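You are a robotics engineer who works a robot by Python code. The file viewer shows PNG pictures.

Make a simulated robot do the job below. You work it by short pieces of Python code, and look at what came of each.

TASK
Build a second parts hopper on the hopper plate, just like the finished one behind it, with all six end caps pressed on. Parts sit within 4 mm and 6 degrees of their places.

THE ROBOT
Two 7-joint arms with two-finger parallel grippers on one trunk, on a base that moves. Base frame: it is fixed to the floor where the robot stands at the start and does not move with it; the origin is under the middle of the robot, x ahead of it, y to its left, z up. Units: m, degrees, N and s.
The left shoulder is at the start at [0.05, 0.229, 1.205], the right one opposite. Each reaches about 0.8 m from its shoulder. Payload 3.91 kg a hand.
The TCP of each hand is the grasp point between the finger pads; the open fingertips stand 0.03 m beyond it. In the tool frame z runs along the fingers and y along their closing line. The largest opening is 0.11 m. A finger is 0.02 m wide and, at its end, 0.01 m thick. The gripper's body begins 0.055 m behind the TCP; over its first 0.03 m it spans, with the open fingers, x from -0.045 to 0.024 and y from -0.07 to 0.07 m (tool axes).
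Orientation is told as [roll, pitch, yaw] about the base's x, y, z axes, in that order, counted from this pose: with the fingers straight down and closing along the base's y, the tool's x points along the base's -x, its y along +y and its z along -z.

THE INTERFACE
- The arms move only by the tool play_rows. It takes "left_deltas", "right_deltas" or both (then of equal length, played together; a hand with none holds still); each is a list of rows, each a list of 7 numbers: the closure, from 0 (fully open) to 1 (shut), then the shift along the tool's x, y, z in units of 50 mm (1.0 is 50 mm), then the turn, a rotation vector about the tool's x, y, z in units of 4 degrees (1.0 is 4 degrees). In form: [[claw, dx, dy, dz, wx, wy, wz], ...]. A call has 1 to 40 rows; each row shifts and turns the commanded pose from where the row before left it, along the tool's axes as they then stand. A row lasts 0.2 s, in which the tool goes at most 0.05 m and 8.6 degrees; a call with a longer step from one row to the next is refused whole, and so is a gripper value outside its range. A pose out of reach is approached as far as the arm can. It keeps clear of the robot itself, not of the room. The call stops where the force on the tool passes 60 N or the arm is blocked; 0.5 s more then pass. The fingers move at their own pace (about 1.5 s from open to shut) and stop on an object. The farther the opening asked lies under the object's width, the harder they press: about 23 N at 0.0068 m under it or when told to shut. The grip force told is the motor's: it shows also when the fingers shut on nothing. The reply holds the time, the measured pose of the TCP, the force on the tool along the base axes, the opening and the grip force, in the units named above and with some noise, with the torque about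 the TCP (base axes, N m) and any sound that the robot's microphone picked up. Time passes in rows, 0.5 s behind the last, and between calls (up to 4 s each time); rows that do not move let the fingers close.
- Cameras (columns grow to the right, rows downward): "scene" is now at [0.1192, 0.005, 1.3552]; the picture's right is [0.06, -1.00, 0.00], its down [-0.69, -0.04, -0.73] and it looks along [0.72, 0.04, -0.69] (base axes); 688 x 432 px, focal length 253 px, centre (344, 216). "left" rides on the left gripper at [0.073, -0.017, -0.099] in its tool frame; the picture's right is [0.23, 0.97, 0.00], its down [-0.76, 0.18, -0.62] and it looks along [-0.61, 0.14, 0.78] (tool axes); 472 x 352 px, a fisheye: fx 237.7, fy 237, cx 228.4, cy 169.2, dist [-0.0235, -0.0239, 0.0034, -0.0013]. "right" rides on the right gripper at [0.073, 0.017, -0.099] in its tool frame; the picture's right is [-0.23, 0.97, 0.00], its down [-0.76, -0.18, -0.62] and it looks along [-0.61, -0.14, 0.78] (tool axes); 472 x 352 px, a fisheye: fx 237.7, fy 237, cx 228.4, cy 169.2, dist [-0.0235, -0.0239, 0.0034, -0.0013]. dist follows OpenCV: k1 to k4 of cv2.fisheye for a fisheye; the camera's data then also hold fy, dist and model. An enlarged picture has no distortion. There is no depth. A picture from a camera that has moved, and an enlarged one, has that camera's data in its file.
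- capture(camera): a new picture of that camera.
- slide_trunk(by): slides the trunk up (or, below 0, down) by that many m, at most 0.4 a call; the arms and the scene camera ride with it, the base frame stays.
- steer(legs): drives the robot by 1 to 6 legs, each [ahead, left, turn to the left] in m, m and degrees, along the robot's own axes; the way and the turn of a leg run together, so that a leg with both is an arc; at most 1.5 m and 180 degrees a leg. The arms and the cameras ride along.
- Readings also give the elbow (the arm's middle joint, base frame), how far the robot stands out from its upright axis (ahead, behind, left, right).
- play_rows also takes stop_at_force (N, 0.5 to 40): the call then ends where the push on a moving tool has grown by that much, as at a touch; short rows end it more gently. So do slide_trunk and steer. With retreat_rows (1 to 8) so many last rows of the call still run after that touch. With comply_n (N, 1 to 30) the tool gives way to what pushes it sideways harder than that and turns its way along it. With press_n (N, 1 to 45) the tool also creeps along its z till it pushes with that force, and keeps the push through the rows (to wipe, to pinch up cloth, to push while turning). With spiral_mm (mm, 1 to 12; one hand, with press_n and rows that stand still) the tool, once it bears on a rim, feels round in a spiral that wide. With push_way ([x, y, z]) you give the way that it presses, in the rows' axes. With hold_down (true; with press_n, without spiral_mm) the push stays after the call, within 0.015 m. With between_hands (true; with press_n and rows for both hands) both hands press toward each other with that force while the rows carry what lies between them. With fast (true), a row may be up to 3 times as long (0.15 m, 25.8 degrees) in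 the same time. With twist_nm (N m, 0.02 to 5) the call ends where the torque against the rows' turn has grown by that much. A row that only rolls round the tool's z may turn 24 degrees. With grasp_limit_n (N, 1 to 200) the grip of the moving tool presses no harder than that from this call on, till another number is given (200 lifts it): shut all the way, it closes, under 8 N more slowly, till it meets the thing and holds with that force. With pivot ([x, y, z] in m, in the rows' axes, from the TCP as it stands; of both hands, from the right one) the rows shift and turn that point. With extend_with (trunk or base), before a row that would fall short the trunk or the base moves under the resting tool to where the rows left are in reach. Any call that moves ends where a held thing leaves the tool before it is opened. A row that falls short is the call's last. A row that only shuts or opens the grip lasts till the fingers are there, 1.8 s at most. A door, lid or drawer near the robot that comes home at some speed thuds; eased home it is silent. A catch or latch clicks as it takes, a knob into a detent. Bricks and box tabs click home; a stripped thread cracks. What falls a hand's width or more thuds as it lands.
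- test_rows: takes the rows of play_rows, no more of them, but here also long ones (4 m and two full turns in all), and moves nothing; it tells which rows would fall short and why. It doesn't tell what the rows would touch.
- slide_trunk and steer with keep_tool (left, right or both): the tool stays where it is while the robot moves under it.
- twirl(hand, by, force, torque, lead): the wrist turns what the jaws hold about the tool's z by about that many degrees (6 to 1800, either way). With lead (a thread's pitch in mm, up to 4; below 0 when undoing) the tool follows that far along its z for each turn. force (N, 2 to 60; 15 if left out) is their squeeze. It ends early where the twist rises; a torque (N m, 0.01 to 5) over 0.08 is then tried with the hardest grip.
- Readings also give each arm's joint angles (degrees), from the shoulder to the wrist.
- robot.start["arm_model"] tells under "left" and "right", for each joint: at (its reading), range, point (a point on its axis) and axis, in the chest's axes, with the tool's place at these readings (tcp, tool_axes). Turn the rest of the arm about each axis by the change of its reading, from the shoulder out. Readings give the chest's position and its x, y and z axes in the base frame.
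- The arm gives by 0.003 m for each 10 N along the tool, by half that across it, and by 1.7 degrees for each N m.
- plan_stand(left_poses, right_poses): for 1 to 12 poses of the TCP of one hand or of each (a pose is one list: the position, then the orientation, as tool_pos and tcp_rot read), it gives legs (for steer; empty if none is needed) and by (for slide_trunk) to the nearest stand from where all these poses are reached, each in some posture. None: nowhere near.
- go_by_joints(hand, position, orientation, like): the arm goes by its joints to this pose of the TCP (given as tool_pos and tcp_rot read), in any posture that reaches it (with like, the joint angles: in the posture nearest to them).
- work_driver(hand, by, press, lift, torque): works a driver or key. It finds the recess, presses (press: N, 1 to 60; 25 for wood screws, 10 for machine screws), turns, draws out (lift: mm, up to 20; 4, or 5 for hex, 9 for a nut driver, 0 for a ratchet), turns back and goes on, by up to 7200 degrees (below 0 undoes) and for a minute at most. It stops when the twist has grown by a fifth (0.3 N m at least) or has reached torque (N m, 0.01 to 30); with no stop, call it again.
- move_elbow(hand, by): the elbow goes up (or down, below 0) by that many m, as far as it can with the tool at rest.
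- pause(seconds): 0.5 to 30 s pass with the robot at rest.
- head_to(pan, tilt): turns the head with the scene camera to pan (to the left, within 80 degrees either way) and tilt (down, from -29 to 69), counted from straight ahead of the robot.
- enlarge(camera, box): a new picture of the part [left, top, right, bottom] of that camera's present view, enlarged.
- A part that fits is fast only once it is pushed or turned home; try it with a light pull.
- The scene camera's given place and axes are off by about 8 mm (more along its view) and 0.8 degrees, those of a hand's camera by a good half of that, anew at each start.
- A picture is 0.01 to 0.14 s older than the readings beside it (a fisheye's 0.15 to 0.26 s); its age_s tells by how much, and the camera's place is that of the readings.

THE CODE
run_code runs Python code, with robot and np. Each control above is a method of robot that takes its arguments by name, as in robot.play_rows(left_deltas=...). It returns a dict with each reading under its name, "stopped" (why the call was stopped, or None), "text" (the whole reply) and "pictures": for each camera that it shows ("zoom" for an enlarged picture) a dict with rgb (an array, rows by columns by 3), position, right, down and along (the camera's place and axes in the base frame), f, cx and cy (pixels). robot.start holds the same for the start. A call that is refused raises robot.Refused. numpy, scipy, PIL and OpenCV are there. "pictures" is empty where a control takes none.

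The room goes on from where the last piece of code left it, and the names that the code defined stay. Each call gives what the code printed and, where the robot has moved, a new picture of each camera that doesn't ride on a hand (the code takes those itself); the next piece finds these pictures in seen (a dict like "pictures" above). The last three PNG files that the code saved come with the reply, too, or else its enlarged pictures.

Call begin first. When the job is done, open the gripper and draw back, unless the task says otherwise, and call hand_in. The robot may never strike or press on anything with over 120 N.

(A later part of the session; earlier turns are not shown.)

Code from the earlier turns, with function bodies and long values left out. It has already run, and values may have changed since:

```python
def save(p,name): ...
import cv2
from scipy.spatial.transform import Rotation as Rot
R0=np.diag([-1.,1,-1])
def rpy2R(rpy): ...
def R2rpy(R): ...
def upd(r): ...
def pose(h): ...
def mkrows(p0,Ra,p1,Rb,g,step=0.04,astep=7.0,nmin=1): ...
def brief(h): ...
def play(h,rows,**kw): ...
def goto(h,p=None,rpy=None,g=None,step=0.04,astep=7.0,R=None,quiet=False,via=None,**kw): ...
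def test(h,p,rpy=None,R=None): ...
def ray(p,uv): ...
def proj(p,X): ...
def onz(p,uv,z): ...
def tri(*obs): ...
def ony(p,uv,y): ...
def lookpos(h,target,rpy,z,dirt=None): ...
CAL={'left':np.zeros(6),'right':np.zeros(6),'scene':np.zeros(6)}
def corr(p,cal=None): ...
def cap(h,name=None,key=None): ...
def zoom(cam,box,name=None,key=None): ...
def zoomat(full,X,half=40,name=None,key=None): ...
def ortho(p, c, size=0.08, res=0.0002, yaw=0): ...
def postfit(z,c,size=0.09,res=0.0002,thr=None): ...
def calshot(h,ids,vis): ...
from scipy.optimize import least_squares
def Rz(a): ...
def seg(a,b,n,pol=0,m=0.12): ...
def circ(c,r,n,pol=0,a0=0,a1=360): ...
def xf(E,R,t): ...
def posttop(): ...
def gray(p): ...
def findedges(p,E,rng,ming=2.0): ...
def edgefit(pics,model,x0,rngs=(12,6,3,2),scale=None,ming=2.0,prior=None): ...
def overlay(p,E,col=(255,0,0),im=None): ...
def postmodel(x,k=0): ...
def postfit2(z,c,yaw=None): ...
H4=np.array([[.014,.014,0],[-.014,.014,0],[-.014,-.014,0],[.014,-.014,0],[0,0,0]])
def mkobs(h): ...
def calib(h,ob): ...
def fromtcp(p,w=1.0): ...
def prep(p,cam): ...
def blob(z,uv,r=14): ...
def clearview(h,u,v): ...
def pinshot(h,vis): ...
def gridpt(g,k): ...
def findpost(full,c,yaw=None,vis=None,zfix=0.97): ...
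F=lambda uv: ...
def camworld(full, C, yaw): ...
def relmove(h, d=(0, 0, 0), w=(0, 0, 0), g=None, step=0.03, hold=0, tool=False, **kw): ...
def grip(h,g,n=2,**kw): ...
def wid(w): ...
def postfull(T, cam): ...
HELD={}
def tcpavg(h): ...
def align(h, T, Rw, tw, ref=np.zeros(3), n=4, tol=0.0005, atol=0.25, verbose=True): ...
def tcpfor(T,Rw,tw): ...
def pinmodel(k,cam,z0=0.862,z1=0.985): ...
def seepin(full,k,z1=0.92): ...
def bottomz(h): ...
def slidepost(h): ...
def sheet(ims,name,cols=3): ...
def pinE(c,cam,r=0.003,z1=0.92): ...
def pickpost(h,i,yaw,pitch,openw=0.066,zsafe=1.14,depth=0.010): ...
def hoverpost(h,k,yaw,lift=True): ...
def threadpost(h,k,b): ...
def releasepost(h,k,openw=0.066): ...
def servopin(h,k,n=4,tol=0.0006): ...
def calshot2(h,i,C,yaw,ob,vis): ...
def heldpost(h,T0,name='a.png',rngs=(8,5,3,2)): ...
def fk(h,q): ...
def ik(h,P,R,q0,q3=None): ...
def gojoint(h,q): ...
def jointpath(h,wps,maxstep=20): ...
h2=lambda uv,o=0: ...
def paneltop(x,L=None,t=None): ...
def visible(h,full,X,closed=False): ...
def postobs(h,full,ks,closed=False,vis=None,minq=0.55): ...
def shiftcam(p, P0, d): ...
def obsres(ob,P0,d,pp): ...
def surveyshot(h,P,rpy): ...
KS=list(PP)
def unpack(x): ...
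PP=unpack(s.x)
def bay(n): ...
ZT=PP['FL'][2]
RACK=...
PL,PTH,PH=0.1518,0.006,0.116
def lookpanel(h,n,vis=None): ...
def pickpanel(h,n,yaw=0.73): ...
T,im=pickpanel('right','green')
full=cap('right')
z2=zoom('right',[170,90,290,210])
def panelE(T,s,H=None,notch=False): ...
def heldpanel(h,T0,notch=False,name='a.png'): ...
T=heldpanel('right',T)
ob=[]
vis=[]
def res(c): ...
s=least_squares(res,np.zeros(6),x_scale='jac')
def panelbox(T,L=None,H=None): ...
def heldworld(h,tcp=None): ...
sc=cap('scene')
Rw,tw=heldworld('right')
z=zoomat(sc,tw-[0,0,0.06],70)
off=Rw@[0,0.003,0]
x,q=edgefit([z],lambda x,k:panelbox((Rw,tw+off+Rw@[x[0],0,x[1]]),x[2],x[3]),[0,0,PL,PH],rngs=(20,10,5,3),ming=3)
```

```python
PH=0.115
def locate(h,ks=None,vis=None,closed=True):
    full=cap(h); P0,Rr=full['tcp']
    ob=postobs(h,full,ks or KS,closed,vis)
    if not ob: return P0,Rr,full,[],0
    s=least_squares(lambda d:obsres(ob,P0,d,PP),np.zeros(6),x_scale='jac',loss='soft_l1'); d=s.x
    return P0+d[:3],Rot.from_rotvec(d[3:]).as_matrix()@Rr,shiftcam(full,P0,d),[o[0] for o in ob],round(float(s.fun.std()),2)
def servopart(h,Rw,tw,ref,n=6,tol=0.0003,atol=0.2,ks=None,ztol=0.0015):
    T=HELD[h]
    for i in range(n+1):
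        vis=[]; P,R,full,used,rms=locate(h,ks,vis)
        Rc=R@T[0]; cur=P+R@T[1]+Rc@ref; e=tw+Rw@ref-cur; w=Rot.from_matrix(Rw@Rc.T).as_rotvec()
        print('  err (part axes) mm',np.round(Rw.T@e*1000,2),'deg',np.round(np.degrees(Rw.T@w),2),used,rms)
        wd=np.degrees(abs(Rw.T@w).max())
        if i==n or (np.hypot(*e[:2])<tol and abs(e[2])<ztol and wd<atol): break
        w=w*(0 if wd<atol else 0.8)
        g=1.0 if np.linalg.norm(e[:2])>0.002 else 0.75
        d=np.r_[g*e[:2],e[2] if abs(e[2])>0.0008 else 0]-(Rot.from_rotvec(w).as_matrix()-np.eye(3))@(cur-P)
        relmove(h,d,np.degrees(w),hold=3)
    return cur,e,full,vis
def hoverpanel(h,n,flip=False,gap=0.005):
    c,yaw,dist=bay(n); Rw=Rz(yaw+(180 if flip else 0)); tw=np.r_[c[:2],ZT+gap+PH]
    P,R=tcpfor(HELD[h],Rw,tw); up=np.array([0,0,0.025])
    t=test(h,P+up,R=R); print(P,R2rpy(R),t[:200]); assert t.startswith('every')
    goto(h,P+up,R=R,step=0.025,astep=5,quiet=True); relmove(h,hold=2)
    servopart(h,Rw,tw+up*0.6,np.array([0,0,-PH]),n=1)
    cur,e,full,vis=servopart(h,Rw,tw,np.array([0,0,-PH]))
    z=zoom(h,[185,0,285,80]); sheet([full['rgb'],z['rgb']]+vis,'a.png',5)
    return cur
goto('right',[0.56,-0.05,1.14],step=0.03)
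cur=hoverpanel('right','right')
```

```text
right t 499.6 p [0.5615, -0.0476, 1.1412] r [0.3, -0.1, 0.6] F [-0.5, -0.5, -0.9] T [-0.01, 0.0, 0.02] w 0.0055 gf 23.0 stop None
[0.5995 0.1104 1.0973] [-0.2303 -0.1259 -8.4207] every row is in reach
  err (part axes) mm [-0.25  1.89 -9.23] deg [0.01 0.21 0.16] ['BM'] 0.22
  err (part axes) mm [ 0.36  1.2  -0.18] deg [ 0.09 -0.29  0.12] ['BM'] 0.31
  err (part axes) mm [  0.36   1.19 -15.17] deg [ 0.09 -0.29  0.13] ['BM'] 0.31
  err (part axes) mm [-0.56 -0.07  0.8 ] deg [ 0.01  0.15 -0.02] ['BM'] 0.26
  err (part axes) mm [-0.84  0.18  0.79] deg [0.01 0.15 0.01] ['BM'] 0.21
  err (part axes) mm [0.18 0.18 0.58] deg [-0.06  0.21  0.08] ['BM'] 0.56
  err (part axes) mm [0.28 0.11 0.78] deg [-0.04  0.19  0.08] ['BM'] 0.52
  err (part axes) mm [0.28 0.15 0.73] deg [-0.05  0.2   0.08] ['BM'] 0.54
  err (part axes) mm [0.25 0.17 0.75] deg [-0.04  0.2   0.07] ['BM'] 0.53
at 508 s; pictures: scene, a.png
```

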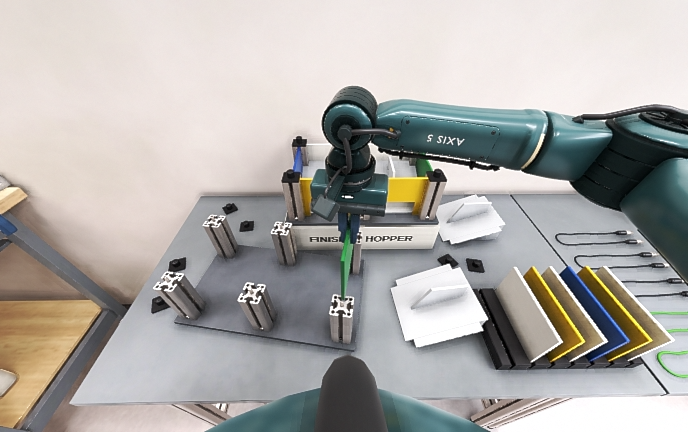

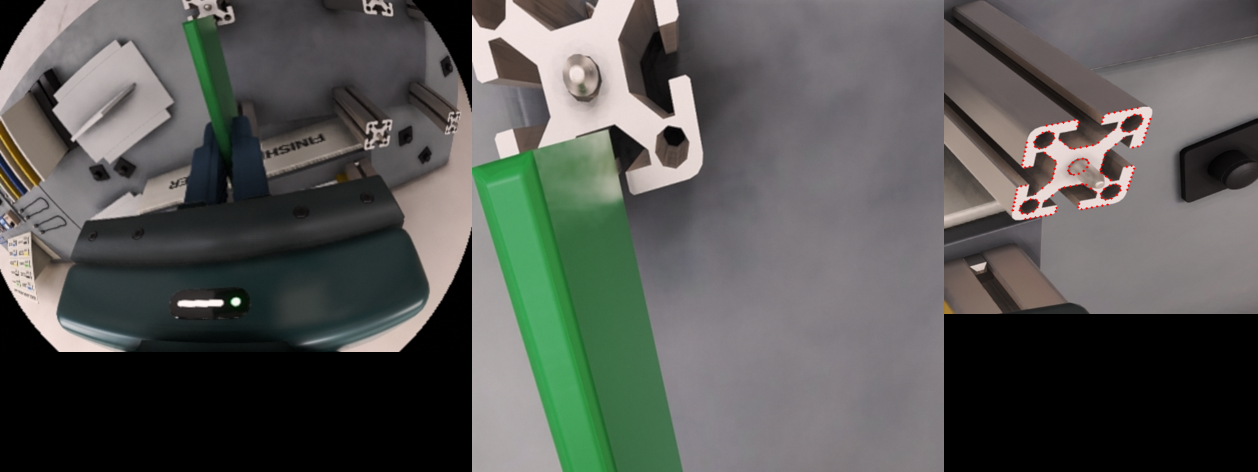

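```python
OCC={'left':None,'right':None}
def hidden(h,full,X):
    if OCC[h] is None: return np.zeros(len(X),bool)
    Rw,tw=heldworld(h,full['tcp']); out=np.zeros(len(X),bool)
    o=Rw.T@(full['position']-tw); d=(X-tw)@Rw-o
    for lo,hi in OCC[h]:
        with np.errstate(divide='ignore',invalid='ignore'):
            t1=(np.array(lo)-o)/d; t2=(np.array(hi)-o)/d
        tn=np.minimum(t1,t2).max(1); tf=np.maximum(t1,t2).min(1)
        out|=(tn<tf)&(tn<1)&(tf>0)
    return out
def visible(h,full,X,closed=False):
    u,v=proj(full,X)[0]; d=np.linalg.norm(X-full['position']); r=237*0.024/d
    if h=='left': u=2*228.4-u
    if v<-8 or np.hypot(u-232,v-176)>240-r: return False
    vmax=215-(u-70)*0.13-r
    if v>vmax: return False
    if closed: return not(185-r<u<285+r and v>115-r)
    return not((u<165+r and v>135-r+max(0,(135-u))*1.0) or (u>305-r and v>100-r+max(0,u-345)*1.0))
def postobs(h,full,ks,closed=False,vis=None,minq=0.55):
    out=[]
    for k in ks:
        if not visible(h,full,PP[k][:3],closed): continue
        half=max(24,min(70,int(237*0.04/np.linalg.norm(PP[k][:3]-full['position']))))
        u,v=proj(full,PP[k][:3])[0]
        if v<half:
            u=np.clip(u,1.3*half,472-1.3*half); z=zoom(h,[round(u-1.3*half),0,round(u+1.3*half),max(20,round(v+0.7*half))])
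        else: z=zoomat(full,PP[k][:3],half=half)
        E0=postmodel(PP[k]); uv=proj(z,E0[:,:3]); m=~hidden(h,full,E0[:,:3])&(uv.min(1)>8)&(uv.max(1)<464)
        if m.mean()<0.4: continue
        x,q=edgefit([z],lambda x,_:postmodel([x[0],x[1],ZT,x[2]])[m],PP[k][[0,1,3]],rngs=(12,7,4),ming=6)
        x,q=edgefit([z],lambda x,_:postmodel(x)[m],[x[0],x[1],ZT,x[2]],rngs=(3,2,2),ming=6)
        good=q['inl']>minq and np.linalg.norm(x[:3]-PP[k][:3])<0.005
        if vis is not None: vis.append(cv2.resize(overlay(z,postmodel(x)[m],(255,0,0) if good else (0,0,255)),(314,314)))
        if good: out.append((k,z,proj(z,H4@Rz(x[3]).T+x[:3]),x))
    return out
PANELOCC=[([-PL/2-.001,-.004,-PH-.001],[PL/2+.001,.004,.001])]
OCC['right']=PANELOCC
c,yaw,dist=bay('right')
cur,e,full,vis=servopart('right',Rz(yaw),np.r_[c[:2],ZT+0.005+PH],np.array([0,0,-PH]),n=3,tol=0.0004,atol=0.25)
sheet(vis,'a.png',5)
def pbottom(h): 
    Rw,tw=heldworld(h); return (tw+Rw@[0,0,-PH])[2]
r=relmove('right',[0,0,-(cur[2]-ZT)-0.008],step=0.0007,stop_at_force=2.5); brief('right'); print(pbottom('right'))
zoom('right',[185,0,285,80],'b.png');
```

```text
err (part axes) mm [0.28 0.31 0.46] deg [-0.02  0.16  0.05] ['FR', 'BM'] 0.47
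  err (part axes) mm [0.28 0.31 0.45] deg [-0.01  0.16  0.05] ['FR', 'BM'] 0.47
  err (part axes) mm [-0.55 -0.78 -0.38] deg [-0.02  0.15  0.05] ['FR', 'BM'] 0.22
  err (part axes) mm [0.24 0.34 0.01] deg [-0.03  0.19  0.06] ['FR', 'BM'] 0.46
right t 515.4 p [0.6003, 0.1102, 1.0844] r [-0.2, -0.4, -8.5] F [0.2, 0.5, -0.5] T [-0.03, 0.04, 0.0] w 0.0055 gf 23.3 stop None
0.9745609600477664
at 515 s; pictures: scene, a.png, b.png
```

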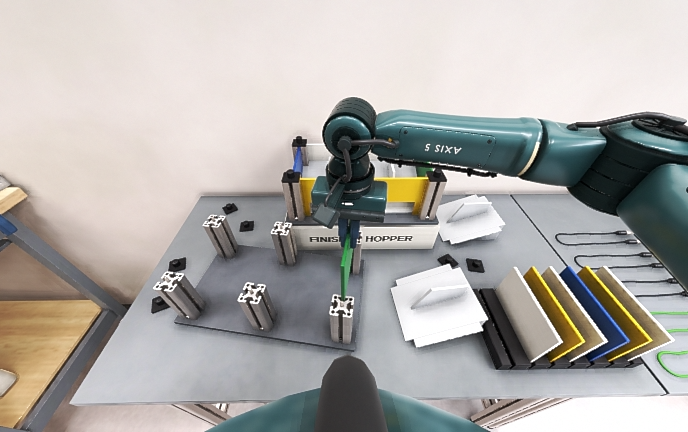

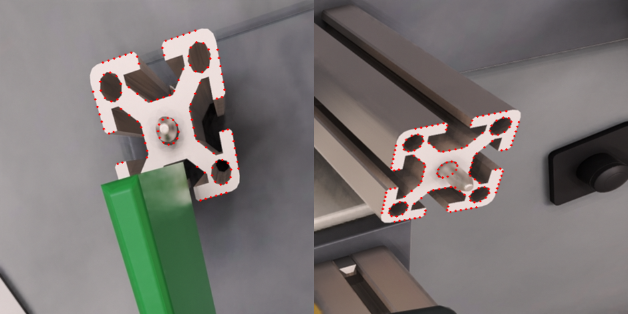

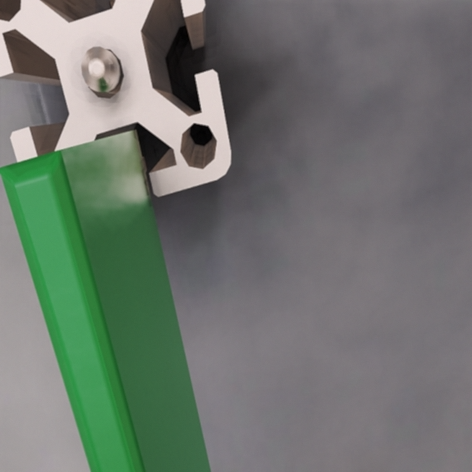

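```python
def slidepanel(h):
    for zt,st in ((0.94,0.003),(0.90,0.004),(0.868,0.004),(0.856,0.0008)):
        r=relmove(h,[0,0,zt-pbottom(h)],step=st,stop_at_force=6 if zt>0.86 else 4); brief(h); print('   bottom',round(pbottom(h),4))
        if r['stopped']: break
    return pbottom(h)<0.8655
def releasepanel(h):
    grip(h,wid(0.024),1); OCC[h]=None
    relmove(h,[0,0,0.05],step=0.01); relmove(h,[0,0,0.10],step=0.035,hold=2)
if slidepanel('right'):
    releasepanel('right')
full=cap('right'); sheet([full['rgb'],zoom('right',[140,0,330,150])['rgb']],'a.png')
```

```text
right t 518.2 p [0.5983, 0.1104, 1.0488] r [-0.2, -0.4, -8.5] F [0.5, 0.7, -0.5] T [0.02, 0.0, 0.0] w 0.0055 gf 23.1 stop None
   bottom 0.939
right t 520.7 p [0.5981, 0.1098, 1.0099] r [-0.2, -0.4, -8.5] F [-0.5, 0.3, -1.2] T [0.02, -0.02, 0.0] w 0.0055 gf 23.0 stop None
   bottom 0.9001
right t 522.9 p [0.5994, 0.11, 0.9772] r [-0.4, -0.3, -8.5] F [0.8, 0.2, -1.5] T [0.01, 0.01, 0.01] w 0.0055 gf 23.1 stop None
   bottom 0.8674
right t 525.4 p [0.6001, 0.111, 0.9737] r [-0.2, -0.2, -8.4] F [-0.3, 0.4, -0.4] T [0.0, 0.02, 0.05] w 0.0055 gf 23.0 stop stopped in row 10 (right hand): the force on the tool changed by as much as was asked; the commanded pose now lies on the row's line, as far along as the tool got
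   bottom 0.8639
right t 526.0 p [0.6, 0.111, 0.9736] r [-0.2, -0.2, -8.4] F [-0.7, -0.3, -0.7] T [-0.01, 0.0, 0.01] w 0.0236 gf 0.1 stop None
at 529 s; pictures: scene, a.png
```

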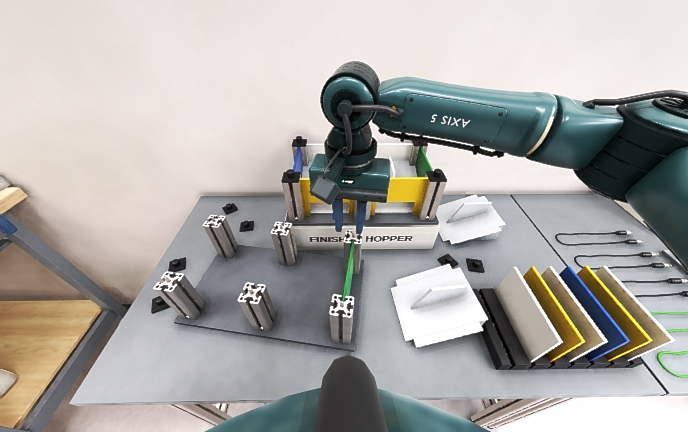

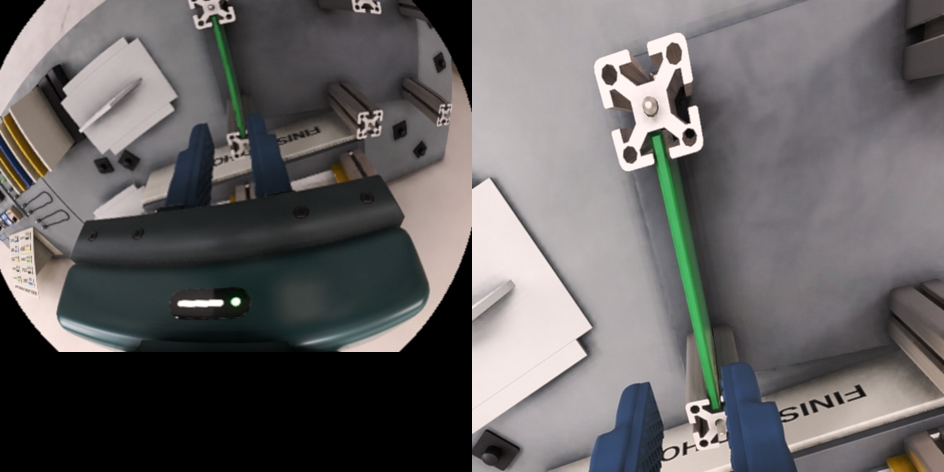

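```python
PH=0.116
RACK={n:np.array([0.533,-0.2030-0.0376*i,0.9712]) for i,n in enumerate(['green','white1','yellow1','white2','blue','yellow2','white3'])}
def fetchpanel(n):
    h='right'
    goto(h,[0.54,-0.1,1.14],[0,0,0],quiet=True)
    T,im=pickpanel(h,n)
    relmove(h,[0,0,1.025-(pose(h)[0][2]-0.111)],hold=2)
    HELD[h]=heldpanel(h,T,notch=n.startswith('yellow'),name='b.png'); OCC[h]=PANELOCC
def enterpanel(h,cur):
    r=relmove(h,[0,0,-(cur[2]-ZT)-0.008],step=0.0007,stop_at_force=2.5); brief(h); print('   bottom',pbottom(h))
    return not r['stopped']
def hoverpanel(h,n,flip=False,gap=0.005):
    c,yaw,dist=bay(n); Rw=Rz(yaw+(180 if flip else 0)); tw=np.r_[c[:2],ZT+gap+PH]
    P,R=tcpfor(HELD[h],Rw,tw); up=np.array([0,0,0.03])
    t=test(h,P+up,R=R); print(P,R2rpy(R),t[:200]); assert t.startswith('every')
    goto(h,P+up,R=R,step=0.025,astep=5,quiet=True); relmove(h,hold=2)
    servopart(h,Rw,tw+up*0.5,np.array([0,0,-PH]),n=1)
    cur,e,full,vis=servopart(h,Rw,tw,np.array([0,0,-PH]),tol=0.0004,atol=0.25)
    z=zoom(h,[185,0,285,80]); sheet([full['rgb'],z['rgb']]+vis,'a.png',5)
    return cur,e
fetchpanel('white1')
goto('right',[0.57,0.05,1.14],step=0.03)
cur,e=hoverpanel('right','mid')
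```

```text
panel white1 [ 0.5323 -0.2393  0.1513] {'inl': 0.87, 'med': 0.1}
  e [ -1.1913   0.5635 -45.6228]
right t 537.6 p [0.5324, -0.2399, 0.9652] r [0.2, 0.0, 0.7] F [-1.1, -0.9, -0.3] T [0.01, -0.03, 0.0] w 0.0217 gf 0.0 stop None
right t 538.1 p [0.5324, -0.24, 0.965] r [0.2, 0.0, 0.7] F [-0.1, 0.1, -0.5] T [0.01, 0.0, 0.01] w 0.0058 gf 22.7 stop None
right t 538.6 p [0.5324, -0.24, 0.965] r [0.2, 0.0, 0.7] F [-0.7, 0.0, 0.1] T [0.0, 0.02, 0.0] w 0.0056 gf 23.0 stop None
  top centre in tool [-0.097   0.8836 -6.9647] tool tilt [ 0.1159 -0.0689  0.6532]
right t 540.6 p [0.532, -0.2404, 0.9999] r [0.2, 0.0, 0.7] F [-1.3, -0.5, -1.3] T [-0.01, 0.0, 0.0] w 0.0056 gf 22.8 stop None
right t 542.0 p [0.5321, -0.2394, 1.1261] r [0.2, -0.1, 0.7] F [0.2, 0.0, -0.9] T [0.01, 0.01, -0.01] w 0.0056 gf 23.4 stop None
held: top in tool mm [ 0.6691 -0.0556 -6.9655] bottom [  1.2008   0.3795 109.0325] rot in tool deg [ 0.2146  0.2629 -0.1524] {'inl': 0.92, 'med': 0.02}
right t 545.2 p [0.5708, 0.0509, 1.1394] r [0.1, -0.1, 0.6] F [0.1, -0.2, -1.6] T [0.01, 0.01, 0.0] w 0.0056 gf 22.6 stop None
[0.6259 0.2789 1.0964] [-0.2149 -0.2626 -8.2579] every row is in reach
  err (part axes) mm [  1.33   1.49 -13.44] deg [ 0.23  0.36 -0.06] ['FM', 'FR', 'BL', 'BR'] 0.71
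  err (part axes) mm [0.93 0.45 0.25] deg [-0.16 -0.25 -0.08] ['FM', 'FR', 'BL', 'BR'] 0.55
  err (part axes) mm [  0.93   0.45 -14.74] deg [-0.16 -0.24 -0.08] ['FM', 'FR', 'BL', 'BR'] 0.55
  err (part axes) mm [-0.24 -0.49 -0.68] deg [-0.24 -0.23 -0.07] ['FM', 'FR', 'BL', 'BR'] 0.61
  err (part axes) mm [-0.53 -0.22 -0.23] deg [-0.19 -0.25 -0.06] ['FM', 'FR', 'BL', 'BR'] 0.55
  err (part axes) mm [ 0.44 -0.16 -0.97] deg [-0.18 -0.23 -0.07] ['FM', 'FR', 'BL', 'BR'] 0.73
  err (part axes) mm [ 0.18 -0.09  0.48] deg [-0.18 -0.23 -0.06] ['FM', 'FR', 'BL', 'BR'] 0.69
at 553 s; pictures: scene, b.png, a.png
```

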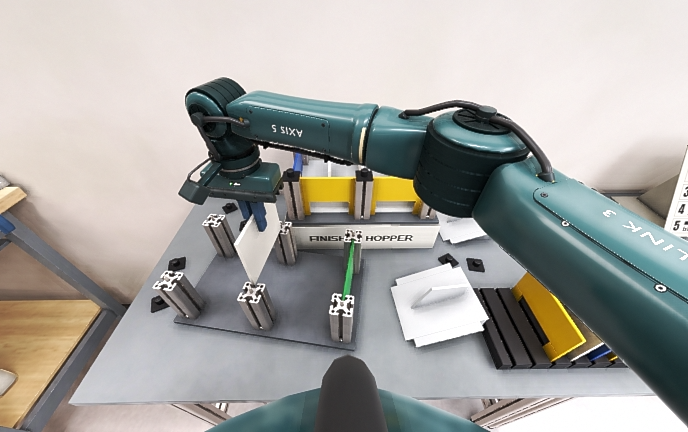

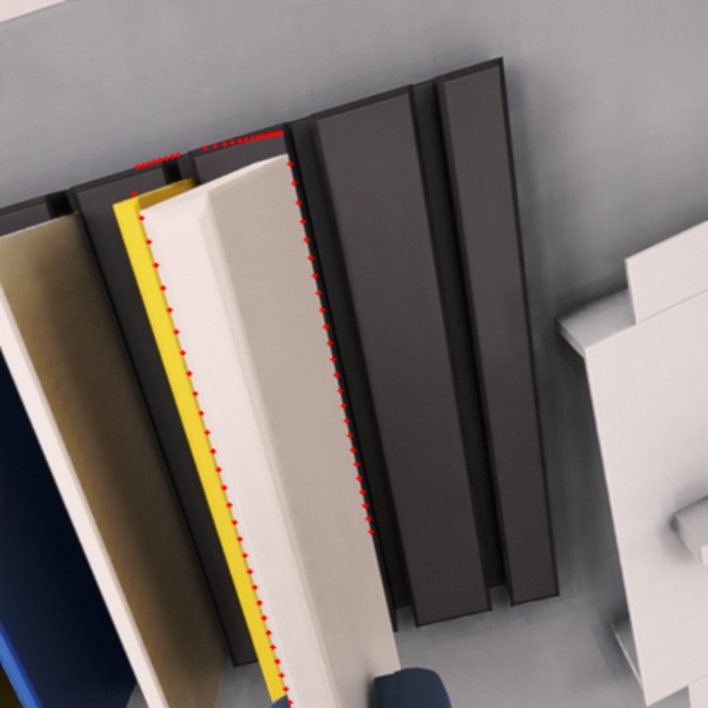

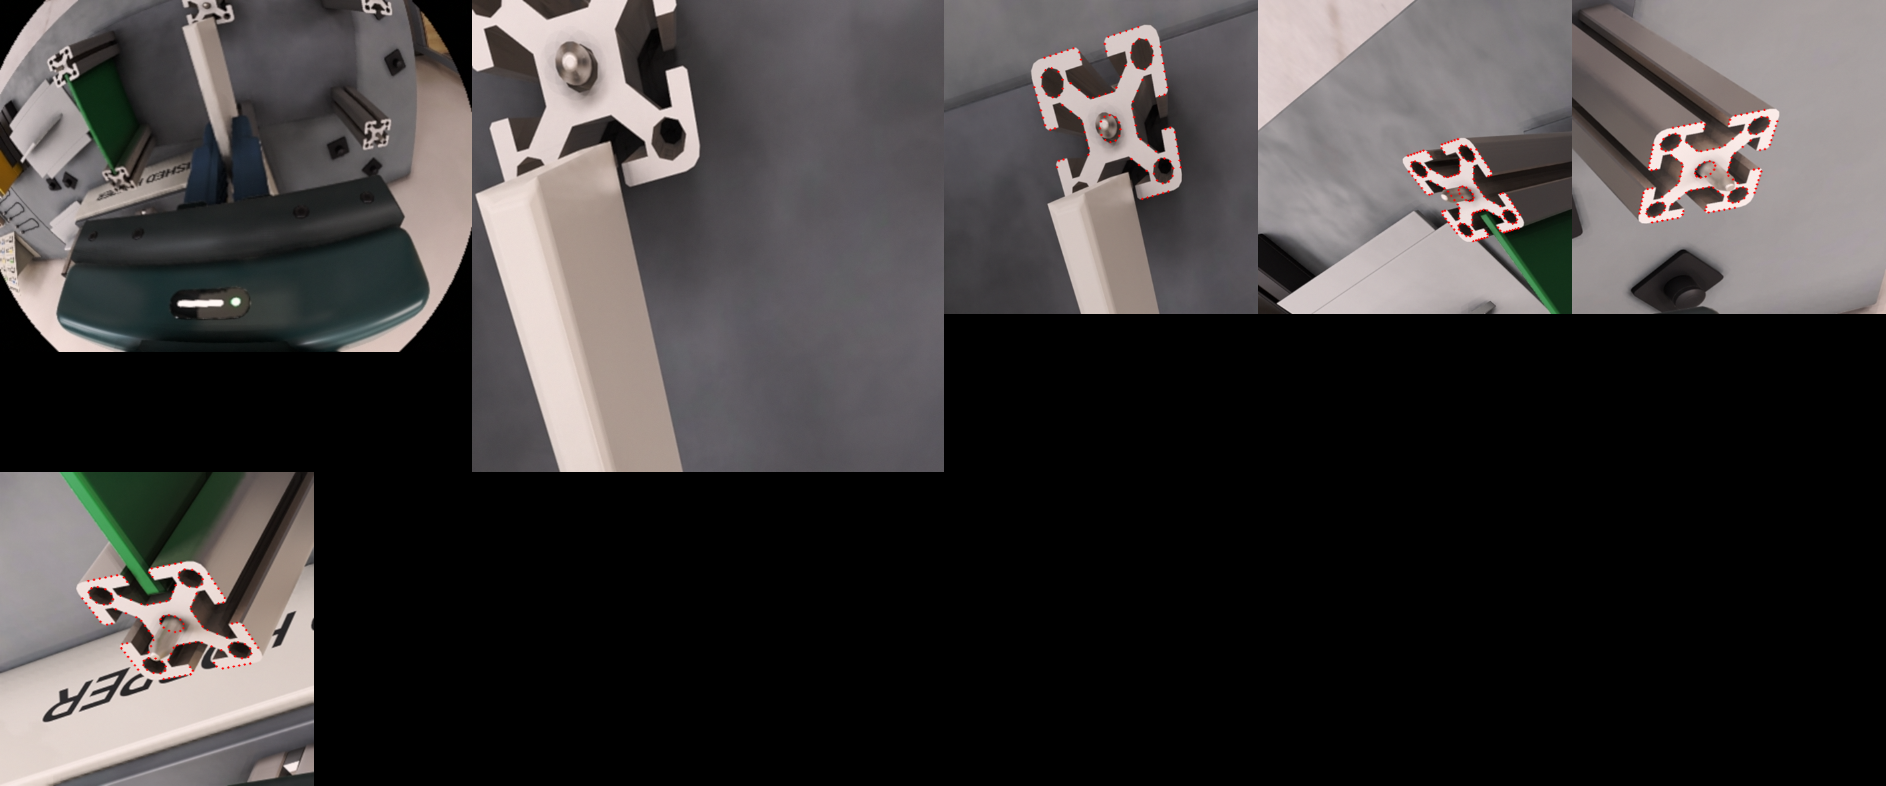

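```python
relmove('right',[0,0,0.03],hold=2)
h='right'; full=cap(h); P,R=full['tcp']; z=zoom(h,[165,0,290,125]); T0=HELD[h]
Rp=R@T0[0]; tp=P+R@T0[1]
mk=lambda x:(Rp@Rot.from_rotvec(x[3:]).as_matrix(),tp+Rp@x[:3])
x,q=edgefit([z],lambda x,k:panelE(mk(x),1),[0.004,0,0,0,0,0],rngs=(8,5,3,2),ming=3,prior=lambda x:np.array([x[2]/0.0003]))
print(x[:3]*1000,np.degrees(x[3:]),q)
sc=cap('scene'); Rw,tw=heldworld('right',full['tcp']); zs=zoomat(sc,tw-[0,0,0.06],60)
sheet([overlay(z,panelE(mk(x),1)),overlay(zs,panelbox((Rw,tw+Rw@[0,-0.003,0])))],'a.png')
zoom('scene',[480,255,660,375],'b.png');
```

```text
[ 2.6525 -0.0633 -0.0005] [ 0.0076 -0.0783 -0.0531] {'inl': 0.82, 'med': 0.03}
at 554 s; pictures: scene, a.png, b.png
```

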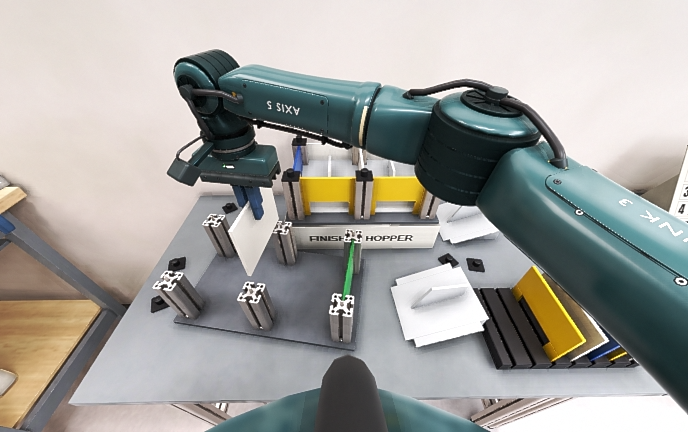

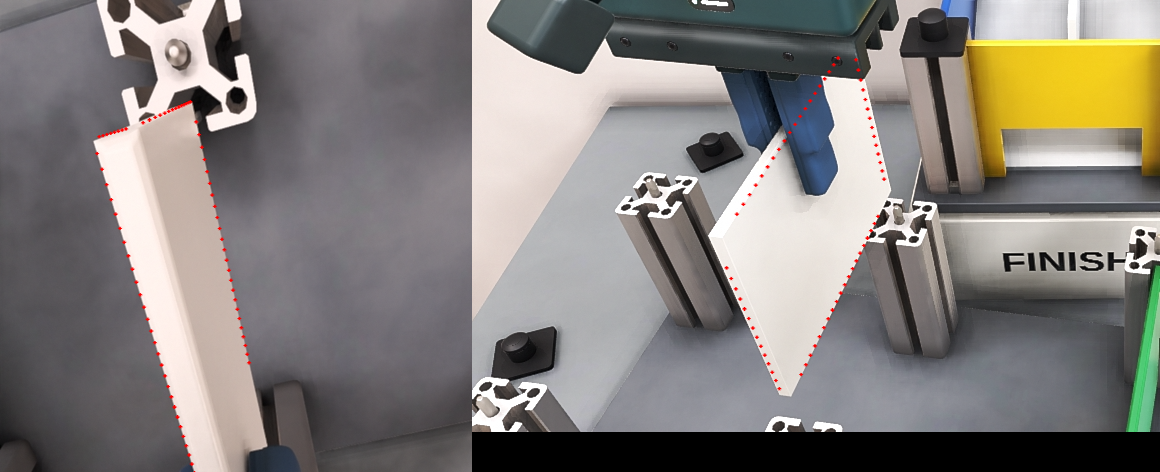

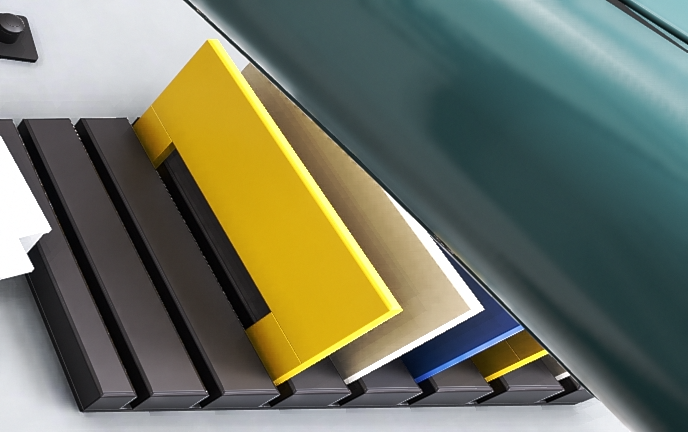

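```python
def boxsil(T,L,t,H,cam,n=16):
    R,tt=T; c=R.T@(cam-tt); lo=np.array([-L/2,-t/2,-H]); hi=np.array([L/2,t/2,0]); E=[]
    for ax in range(3):
        a,b=[i for i in range(3) if i!=ax]
        for sa in(0,1):
            for sb in(0,1):
                fa=(c[a]>hi[a]) if sa else (c[a]<lo[a]); fb=(c[b]>hi[b]) if sb else (c[b]<lo[b])
                if fa!=fb:
                    p=np.zeros(3); p[a]=(hi if sa else lo)[a]; p[b]=(hi if sb else lo)[b]; q=p.copy(); p[ax]=lo[ax]; q[ax]=hi[ax]
                    E.append(seg(p,q,3 if ax==1 else n,0,0.25 if ax==1 else 0.05))
    return xf(np.vstack(E),R,tt)
Rw,tw=mk(x)
f=lambda y:boxsil((Rw,tw+Rw@y[:3]),y[3],PTH,y[4],zs['position'])
y,q=edgefit([zs],lambda y,k:f(y),[0,0,0,PL,PH],rngs=(10,6,3,2),ming=3,prior=lambda y:np.r_[y[:3]/0.0015]); print(y*1000,q)
save(dict(rgb=overlay(zs,f(y))),'a.png')
```

```text
[  1.9966  -0.1153   0.3839 151.9024 116.8412] {'inl': 0.79, 'med': 0.14}
at 554 s; pictures: a.png
```

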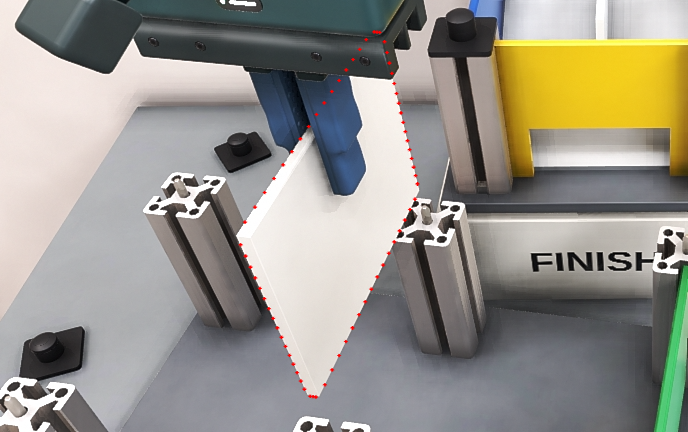

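```python
def heldpanel(h,T0,notch=False,name='b.png'):
    full=cap(h); P,R=full['tcp']; s=1 if h=='right' else -1
    z=zoom(h,[165,0,290,125])
    Rp=R@T0[0]; tp=P+R@T0[1]
    mk=lambda x:(Rp@Rot.from_rotvec(x[3:]).as_matrix(),tp+Rp@x[:3])
    best=None
    for dx in(-0.003,-0.0015,0,0.0015,0.003):
        x,q=edgefit([z],lambda x,k:panelE(mk(x),s,notch=notch),[dx,0,0,0,0,0],rngs=(8,5,3,2),ming=3,prior=lambda x:np.array([x[2]/0.0003,x[4]/np.radians(0.6)]))
        # score: colour just inside the near end should equal the panel's colour further in
        E=xf(seg([-PL/2,s*PTH/2,-0.01],[-PL/2,s*PTH/2,-PH],14),*mk(x)); ex=mk(x)[0][:,0]
        smp=lambda o:cv2.remap(gray(z),*[a.astype(np.float32)[None] for a in proj(z,E[:,:3]+o*ex).T],cv2.INTER_LINEAR)[0]
        sc_=np.abs(smp(-0.0008)-smp(0.0012)).mean()-2*np.abs(smp(0.0012)-smp(0.006)).mean()
        if best is None or sc_+20*q['inl']>best[0]: best=(sc_+20*q['inl'],x,q)
    _,x,q=best
    Rw,tw=mk(x); T=(R.T@Rw,R.T@(tw-P))
    print('held: top in tool mm',T[1]*1000,'bottom',(T[1]+T[0]@[0,0,-PH])*1000,'rot in tool deg',np.degrees(Rot.from_matrix(R0@T[0]).as_rotvec()),q)
    if name: save(dict(rgb=overlay(z,panelE((Rw,tw),s,notch=notch))),name)
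    return T
relmove('right',[0.004,-0.06,0.005],hold=2)
HELD['right']=heldpanel('right',HELD['right'])
cur,e=hoverpanel('right','mid')
```

```text
held: top in tool mm [-1.6774 -0.1265 -6.9519] bottom [ -1.6406   0.3348 109.0472] rot in tool deg [ 0.2278  0.0185 -0.1722] {'inl': 0.86, 'med': 0.03}
[0.6236 0.2793 1.0965] [-0.2278 -0.0182 -8.2386] every row is in reach
  err (part axes) mm [ -0.69   1.79 -13.69] deg [-0.21  0.03 -0.08] ['FM', 'FR', 'BL', 'BR'] 0.54
  err (part axes) mm [-0.51 -0.5   0.04] deg [-0.21  0.03 -0.07] ['FM', 'FR', 'BL', 'BR'] 0.68
  err (part axes) mm [ -0.51  -0.5  -14.95] deg [-0.2   0.02 -0.07] ['FM', 'FR', 'BL', 'BR'] 0.65
  err (part axes) mm [ 0.23 -0.82  0.09] deg [-0.21  0.02 -0.08] ['FM', 'FR', 'BL', 'BR'] 0.56
  err (part axes) mm [0.02 0.23 0.25] deg [-0.21  0.02 -0.08] ['FM', 'FR', 'BL', 'BR'] 0.53
at 559 s; pictures: scene, b.png, a.png
```

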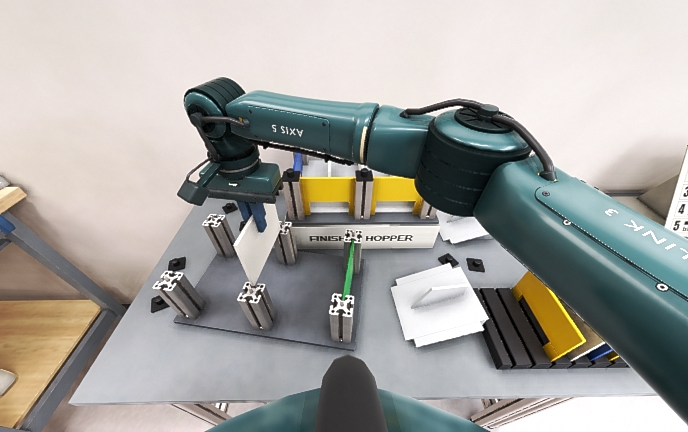

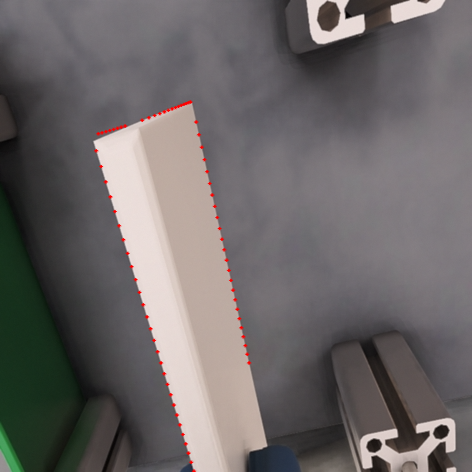

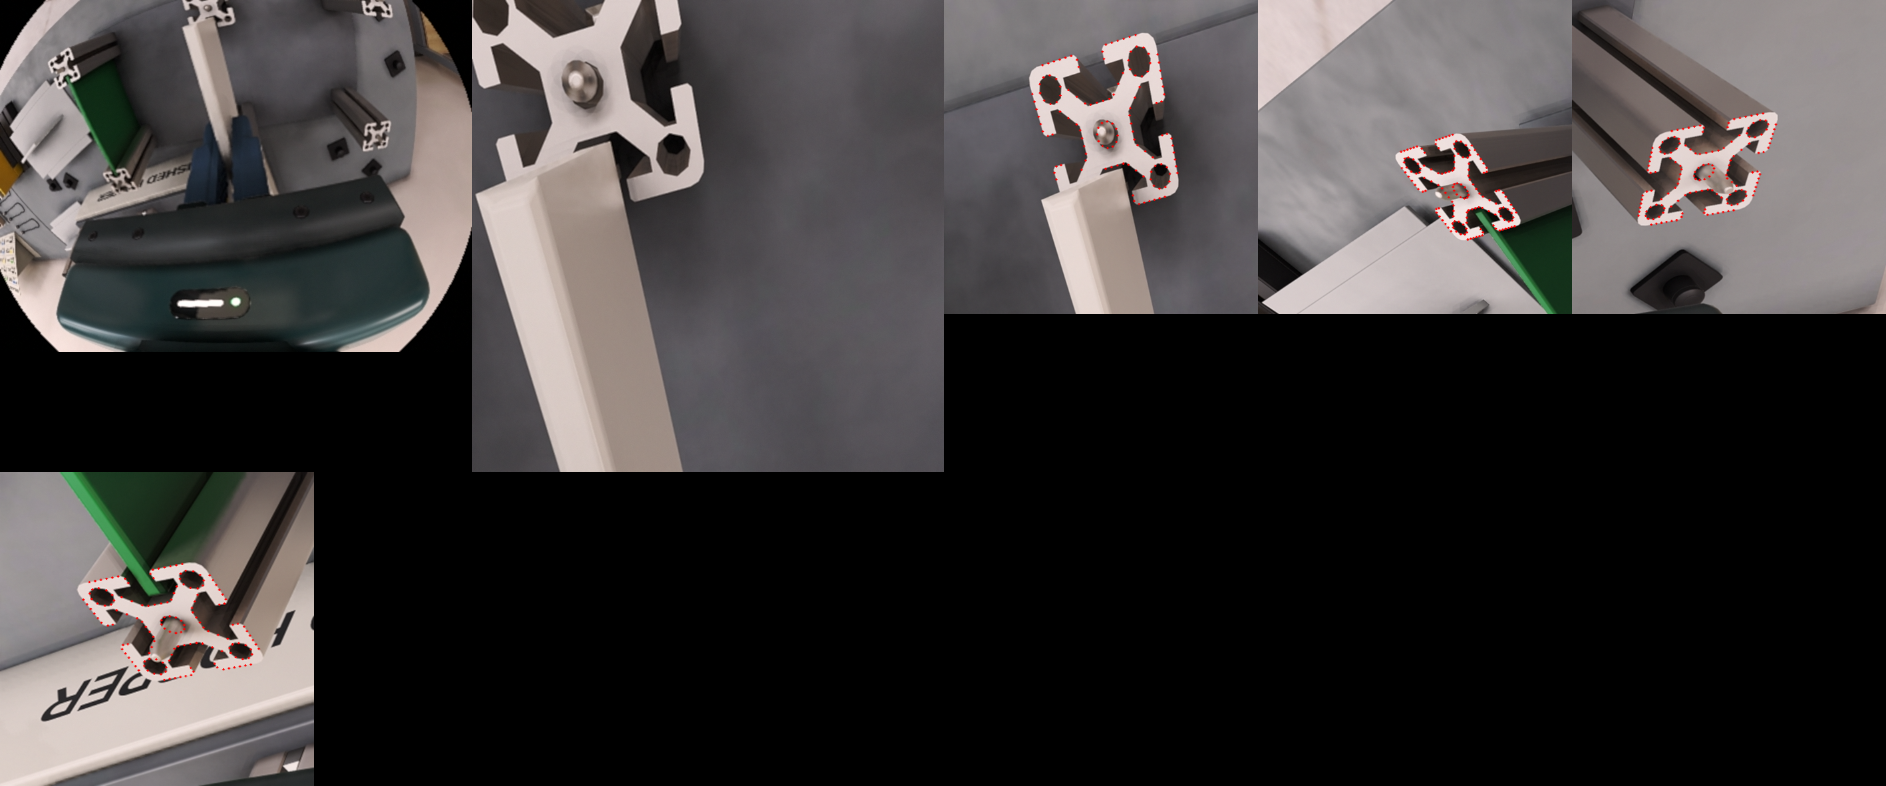

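```python
def insertpanel(h,cur):
    if enterpanel(h,cur) and slidepanel(h):
        releasepanel(h); return True
    return False
ok=insertpanel('right',cur); print(ok)
if ok:
    full=cap('right'); sheet([full['rgb'],zoom('right',[140,0,330,150])['rgb']],'c.png')
    def fetchpanel(n):
        h='right'
        goto(h,[0.54,-0.1,1.14],[0,0,0],quiet=True)
        T,im=pickpanel(h,n); HELD[h]=T; OCC[h]=PANELOCC
        relmove(h,[0,0,1.03-pbottom(h)])
    fetchpanel('yellow1')
    goto('right',[0.56,0.0,1.145],[0,0,-50],step=0.03,astep=5)
    goto('right',[0.60,0.12,1.145],[0,0,-98],step=0.03,astep=5); relmove('right',hold=2)
    HELD['right']=heldpanel('right',HELD['right'],notch=True)
    cur,e=hoverpanel('right','frontR')
```

```text
right t 563.7 p [0.6238, 0.2791, 1.0849] r [-0.1, 0.0, -8.1] F [-0.3, 0.2, -1.8] T [0.0, -0.04, 0.02] w 0.0056 gf 22.4 stop None
   bottom 0.9758524265978201
right t 566.5 p [0.6236, 0.2792, 1.0479] r [-0.1, 0.0, -8.1] F [-0.2, -0.2, -1.2] T [0.0, 0.02, -0.01] w 0.0056 gf 22.8 stop None
   bottom 0.9389
right t 568.9 p [0.6215, 0.2796, 1.009] r [-0.1, 0.0, -8.1] F [-0.3, 0.3, -1.2] T [-0.01, 0.01, 0.02] w 0.0056 gf 22.6 stop None
   bottom 0.9
right t 571.0 p [0.624, 0.2791, 0.9781] r [-0.1, 0.0, -8.1] F [0.2, 0.4, -1.2] T [0.0, -0.02, 0.01] w 0.0056 gf 22.7 stop None
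   bottom 0.8691
right t 573.6 p [0.6231, 0.28, 0.9714] r [-0.1, -0.1, -8.1] F [-1.6, -0.2, -0.1] T [-0.01, -0.04, -0.01] w 0.0056 gf 23.0 stop stopped in row 11 (right hand): the force on the tool changed by as much as was asked; the commanded pose now lies on the row's line, as far along as the tool got
   bottom 0.8624
right t 574.4 p [0.623, 0.2795, 0.9714] r [-0.1, -0.1, -8.1] F [0.8, -0.6, 0.2] T [0.03, 0.0, -0.02] w 0.0235 gf 0.0 stop None
True
  panel yellow1 [ 0.5334 -0.2786  0.1515] {'inl': 0.93, 'med': 0.08}
  e [ -0.3035  -0.7022 -44.9432]
right t 586.4 p [0.5327, -0.2795, 0.967] r [-0.1, -0.2, 0.8] F [0.2, -0.5, 0.2] T [0.02, 0.03, 0.02] w 0.0222 gf 0.0 stop None
right t 587.2 p [0.5327, -0.2791, 0.967] r [0.0, -0.3, 0.8] F [-0.8, 0.1, 0.3] T [0.1, -0.05, -0.01] w 0.0054 gf 23.4 stop None
right t 587.7 p [0.5327, -0.2792, 0.967] r [0.0, -0.3, 0.8] F [-0.4, 1.1, -0.4] T [0.08, 0.02, 0.01] w 0.0053 gf 23.0 stop None
  top centre in tool [-0.3705  0.0418 -5.3856] tool tilt [ 0.0048 -0.2392  0.7868]
right t 589.7 p [0.5342, -0.2798, 1.003] r [-0.1, -0.2, 0.7] F [-0.1, 0.2, -0.3] T [0.03, 0.02, 0.03] w 0.0053 gf 23.4 stop None
right t 591.2 p [0.5344, -0.2788, 1.1264] r [-0.1, -0.1, 0.7] F [-0.2, -0.1, -0.9] T [0.0, 0.0, -0.01] w 0.0053 gf 23.5 stop None
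right t 594.4 p [0.5626, 0.0011, 1.1457] r [-0.4, 0.0, -50.1] F [-0.3, -0.4, -0.7] T [0.04, 0.01, -0.02] w 0.0053 gf 22.9 stop None
right t 597.0 p [0.5988, 0.1199, 1.145] r [0.3, 0.4, -98.2] F [-0.1, -0.2, -1.6] T [-0.01, 0.01, 0.01] w 0.0053 gf 23.3 stop None
held: top in tool mm [-0.461  -0.0056 -5.3856] bottom [  0.0011   0.4337 110.6127] rot in tool deg [ 0.2168  0.2283 -0.0546] {'inl': 0.97, 'med': 0.06}
[0.5287 0.2076 1.098 ] [ -0.217   -0.2282 -98.4434] every row is in reach
  err (part axes) mm [ -0.85   1.92 -14.24] deg [ 0.29 -0.26 -0.33] ['FM', 'BR'] 0.71
  err (part axes) mm [-0.44 -1.15 -0.49] deg [-0.4   0.14  0.16] ['FM', 'BR'] 0.77
  err (part axes) mm [ -0.44  -1.16 -15.48] deg [-0.4   0.14  0.16] ['FM', 'BR'] 0.78
  err (part axes) mm [-0.42 -0.35 -0.26] deg [0.26 0.27 0.15] ['FM', 'BR'] 0.72
  err (part axes) mm [-0.42 -0.38 -0.01] deg [0.25 0.29 0.16] ['FM', 'BR'] 0.75
  err (part axes) mm [0.39 0.   0.26] deg [-0.22 -0.31 -0.36] ['FM', 'BR'] 0.73
  err (part axes) mm [ 0.24 -0.15 -0.54] deg [-0.18 -0.32  0.16] ['FM', 'BR'] 0.71
  err (part axes) mm [-0.61  0.55  0.16] deg [0.17 0.22 0.16] ['FM', 'BR'] 0.73
  err (part axes) mm [-0.39 -0.64  0.33] deg [0.15 0.21 0.17] ['FM', 'BR'] 0.73
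at 606 s; pictures: scene, c.png, b.png, a.png
```

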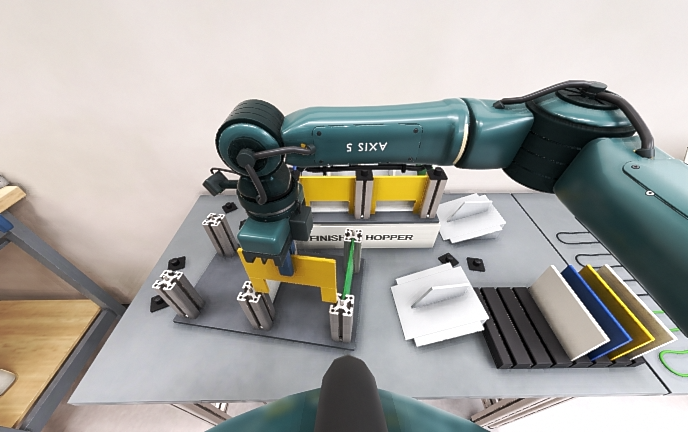

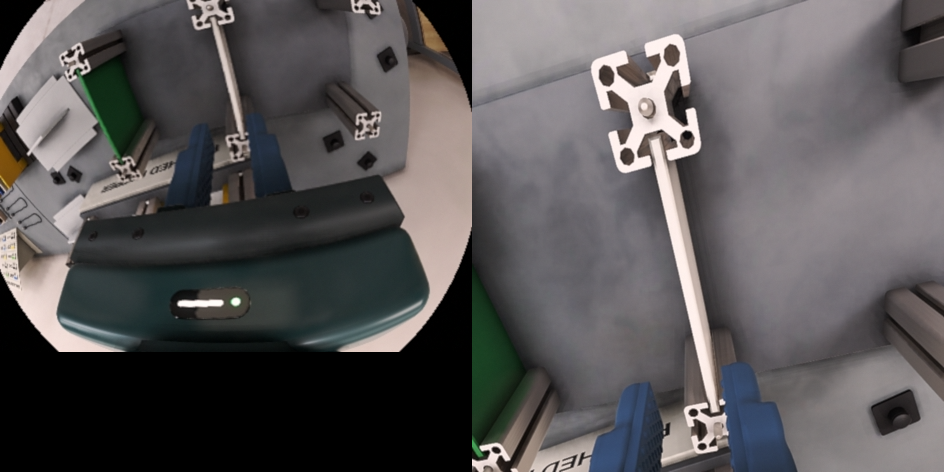

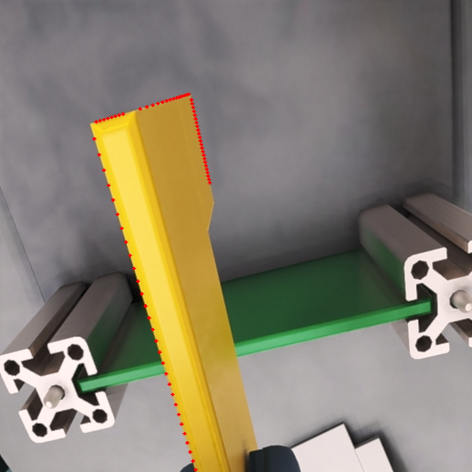

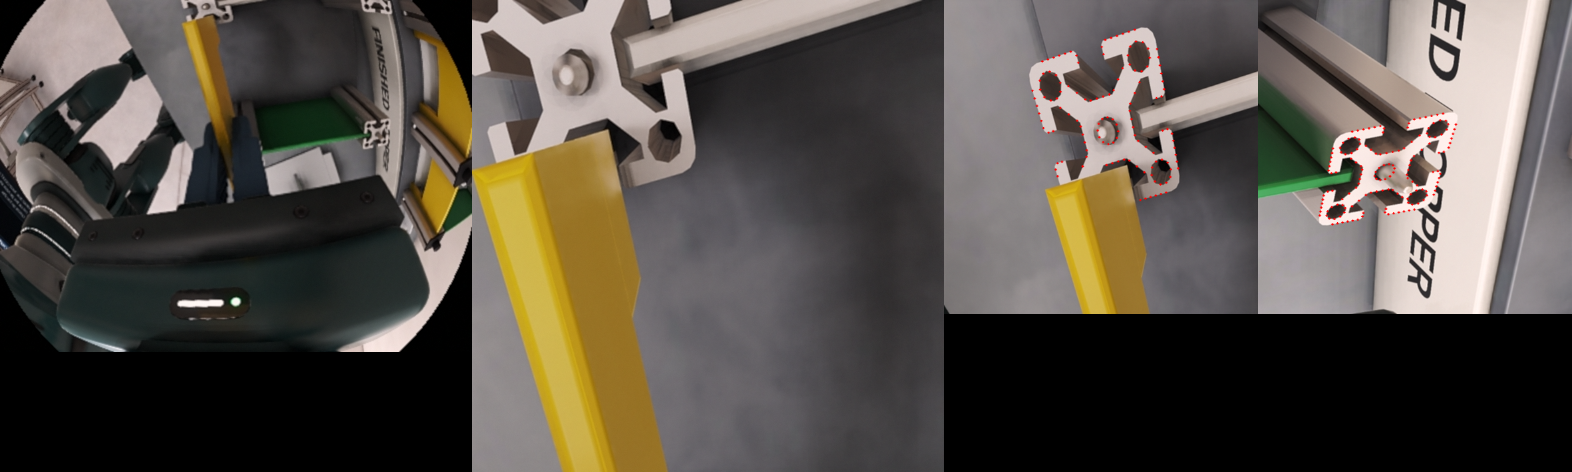

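```python
def servopart(h,Rw,tw,ref,n=8,tol=0.0004,atol=0.35,ks=None,ztol=0.002):
    T=HELD[h]; atol=max(atol,0.35)
    for i in range(n+1):
        vis=[]; P,R,full,used,rms=locate(h,ks,vis)
        Rc=R@T[0]; cur=P+R@T[1]+Rc@ref; e=tw+Rw@ref-cur; w=np.degrees(Rot.from_matrix(Rw@Rc.T).as_rotvec())
        print('  err (part axes) mm',np.round(Rw.T@e*1000,2),'deg',np.round(Rw.T@w,2),used,rms)
        wl=Rw.T@w; big=abs(wl)>np.array([atol,atol,0.25])
        if i==n or (np.hypot(*e[:2])<tol and abs(e[2])<ztol and not big.any()): break
        w=np.radians(Rw@(wl*big*np.where(abs(wl)>0.8,0.9,0.55)))
        g=0.9 if np.linalg.norm(e[:2])>0.002 else 0.65
        d=np.r_[g*e[:2],e[2] if abs(e[2])>0.0012 else 0]-(Rot.from_rotvec(w).as_matrix()-np.eye(3))@(cur-P)
        relmove(h,d,np.degrees(w),hold=3)
    return cur,e,full,vis
c,yaw,dist=bay('frontR')
cur,e,full,vis=servopart('right',Rz(yaw),np.r_[c[:2],ZT+0.005+PH],np.array([0,0,-PH]))
if np.hypot(*e[:2])<0.0006:
    ok=insertpanel('right',cur); print(ok)
full=cap('right'); sheet([full['rgb'],zoom('right',[140,0,330,150])['rgb']],'a.png')
```

```text
err (part axes) mm [-0.38 -0.64  0.33] deg [0.15 0.21 0.17] ['FM', 'BR'] 0.7
  err (part axes) mm [0.19 0.17 0.07] deg [0.18 0.25 0.16] ['FM', 'BR'] 0.75
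right t 611.2 p [0.5287, 0.2076, 1.0861] r [-0.4, -0.5, -98.7] F [-0.7, 0.3, -0.4] T [0.0, 0.02, 0.01] w 0.0053 gf 22.5 stop None
   bottom 0.9754912010916281
right t 614.5 p [0.5291, 0.2094, 1.0508] r [-0.5, -0.5, -98.6] F [0.2, -0.1, -0.6] T [-0.02, -0.04, 0.01] w 0.0053 gf 23.3 stop None
   bottom 0.9402
right t 617.2 p [0.5286, 0.2079, 1.0088] r [-0.5, -0.5, -98.6] F [0.6, 0.4, -0.6] T [0.04, -0.02, 0.02] w 0.0053 gf 23.5 stop None
   bottom 0.8982
right t 619.2 p [0.5283, 0.2077, 0.9805] r [-0.6, -0.5, -98.7] F [0.1, 0.5, -0.7] T [0.0, -0.03, -0.01] w 0.0053 gf 22.8 stop None
   bottom 0.8699
right t 621.9 p [0.5281, 0.2091, 0.9746] r [-0.6, -0.3, -98.7] F [-0.5, 0.3, 0.6] T [0.08, -0.03, -0.02] w 0.0053 gf 23.2 stop stopped in row 11 (right hand): the force on the tool changed by as much as was asked; the commanded pose now lies on the row's line, as far along as the tool got
   bottom 0.864
right t 622.5 p [0.5281, 0.209, 0.9745] r [-0.6, -0.3, -98.7] F [0.0, 0.1, -0.4] T [0.0, 0.0, -0.01] w 0.0235 gf 0.0 stop None
True
at 625 s; pictures: scene, a.png
```

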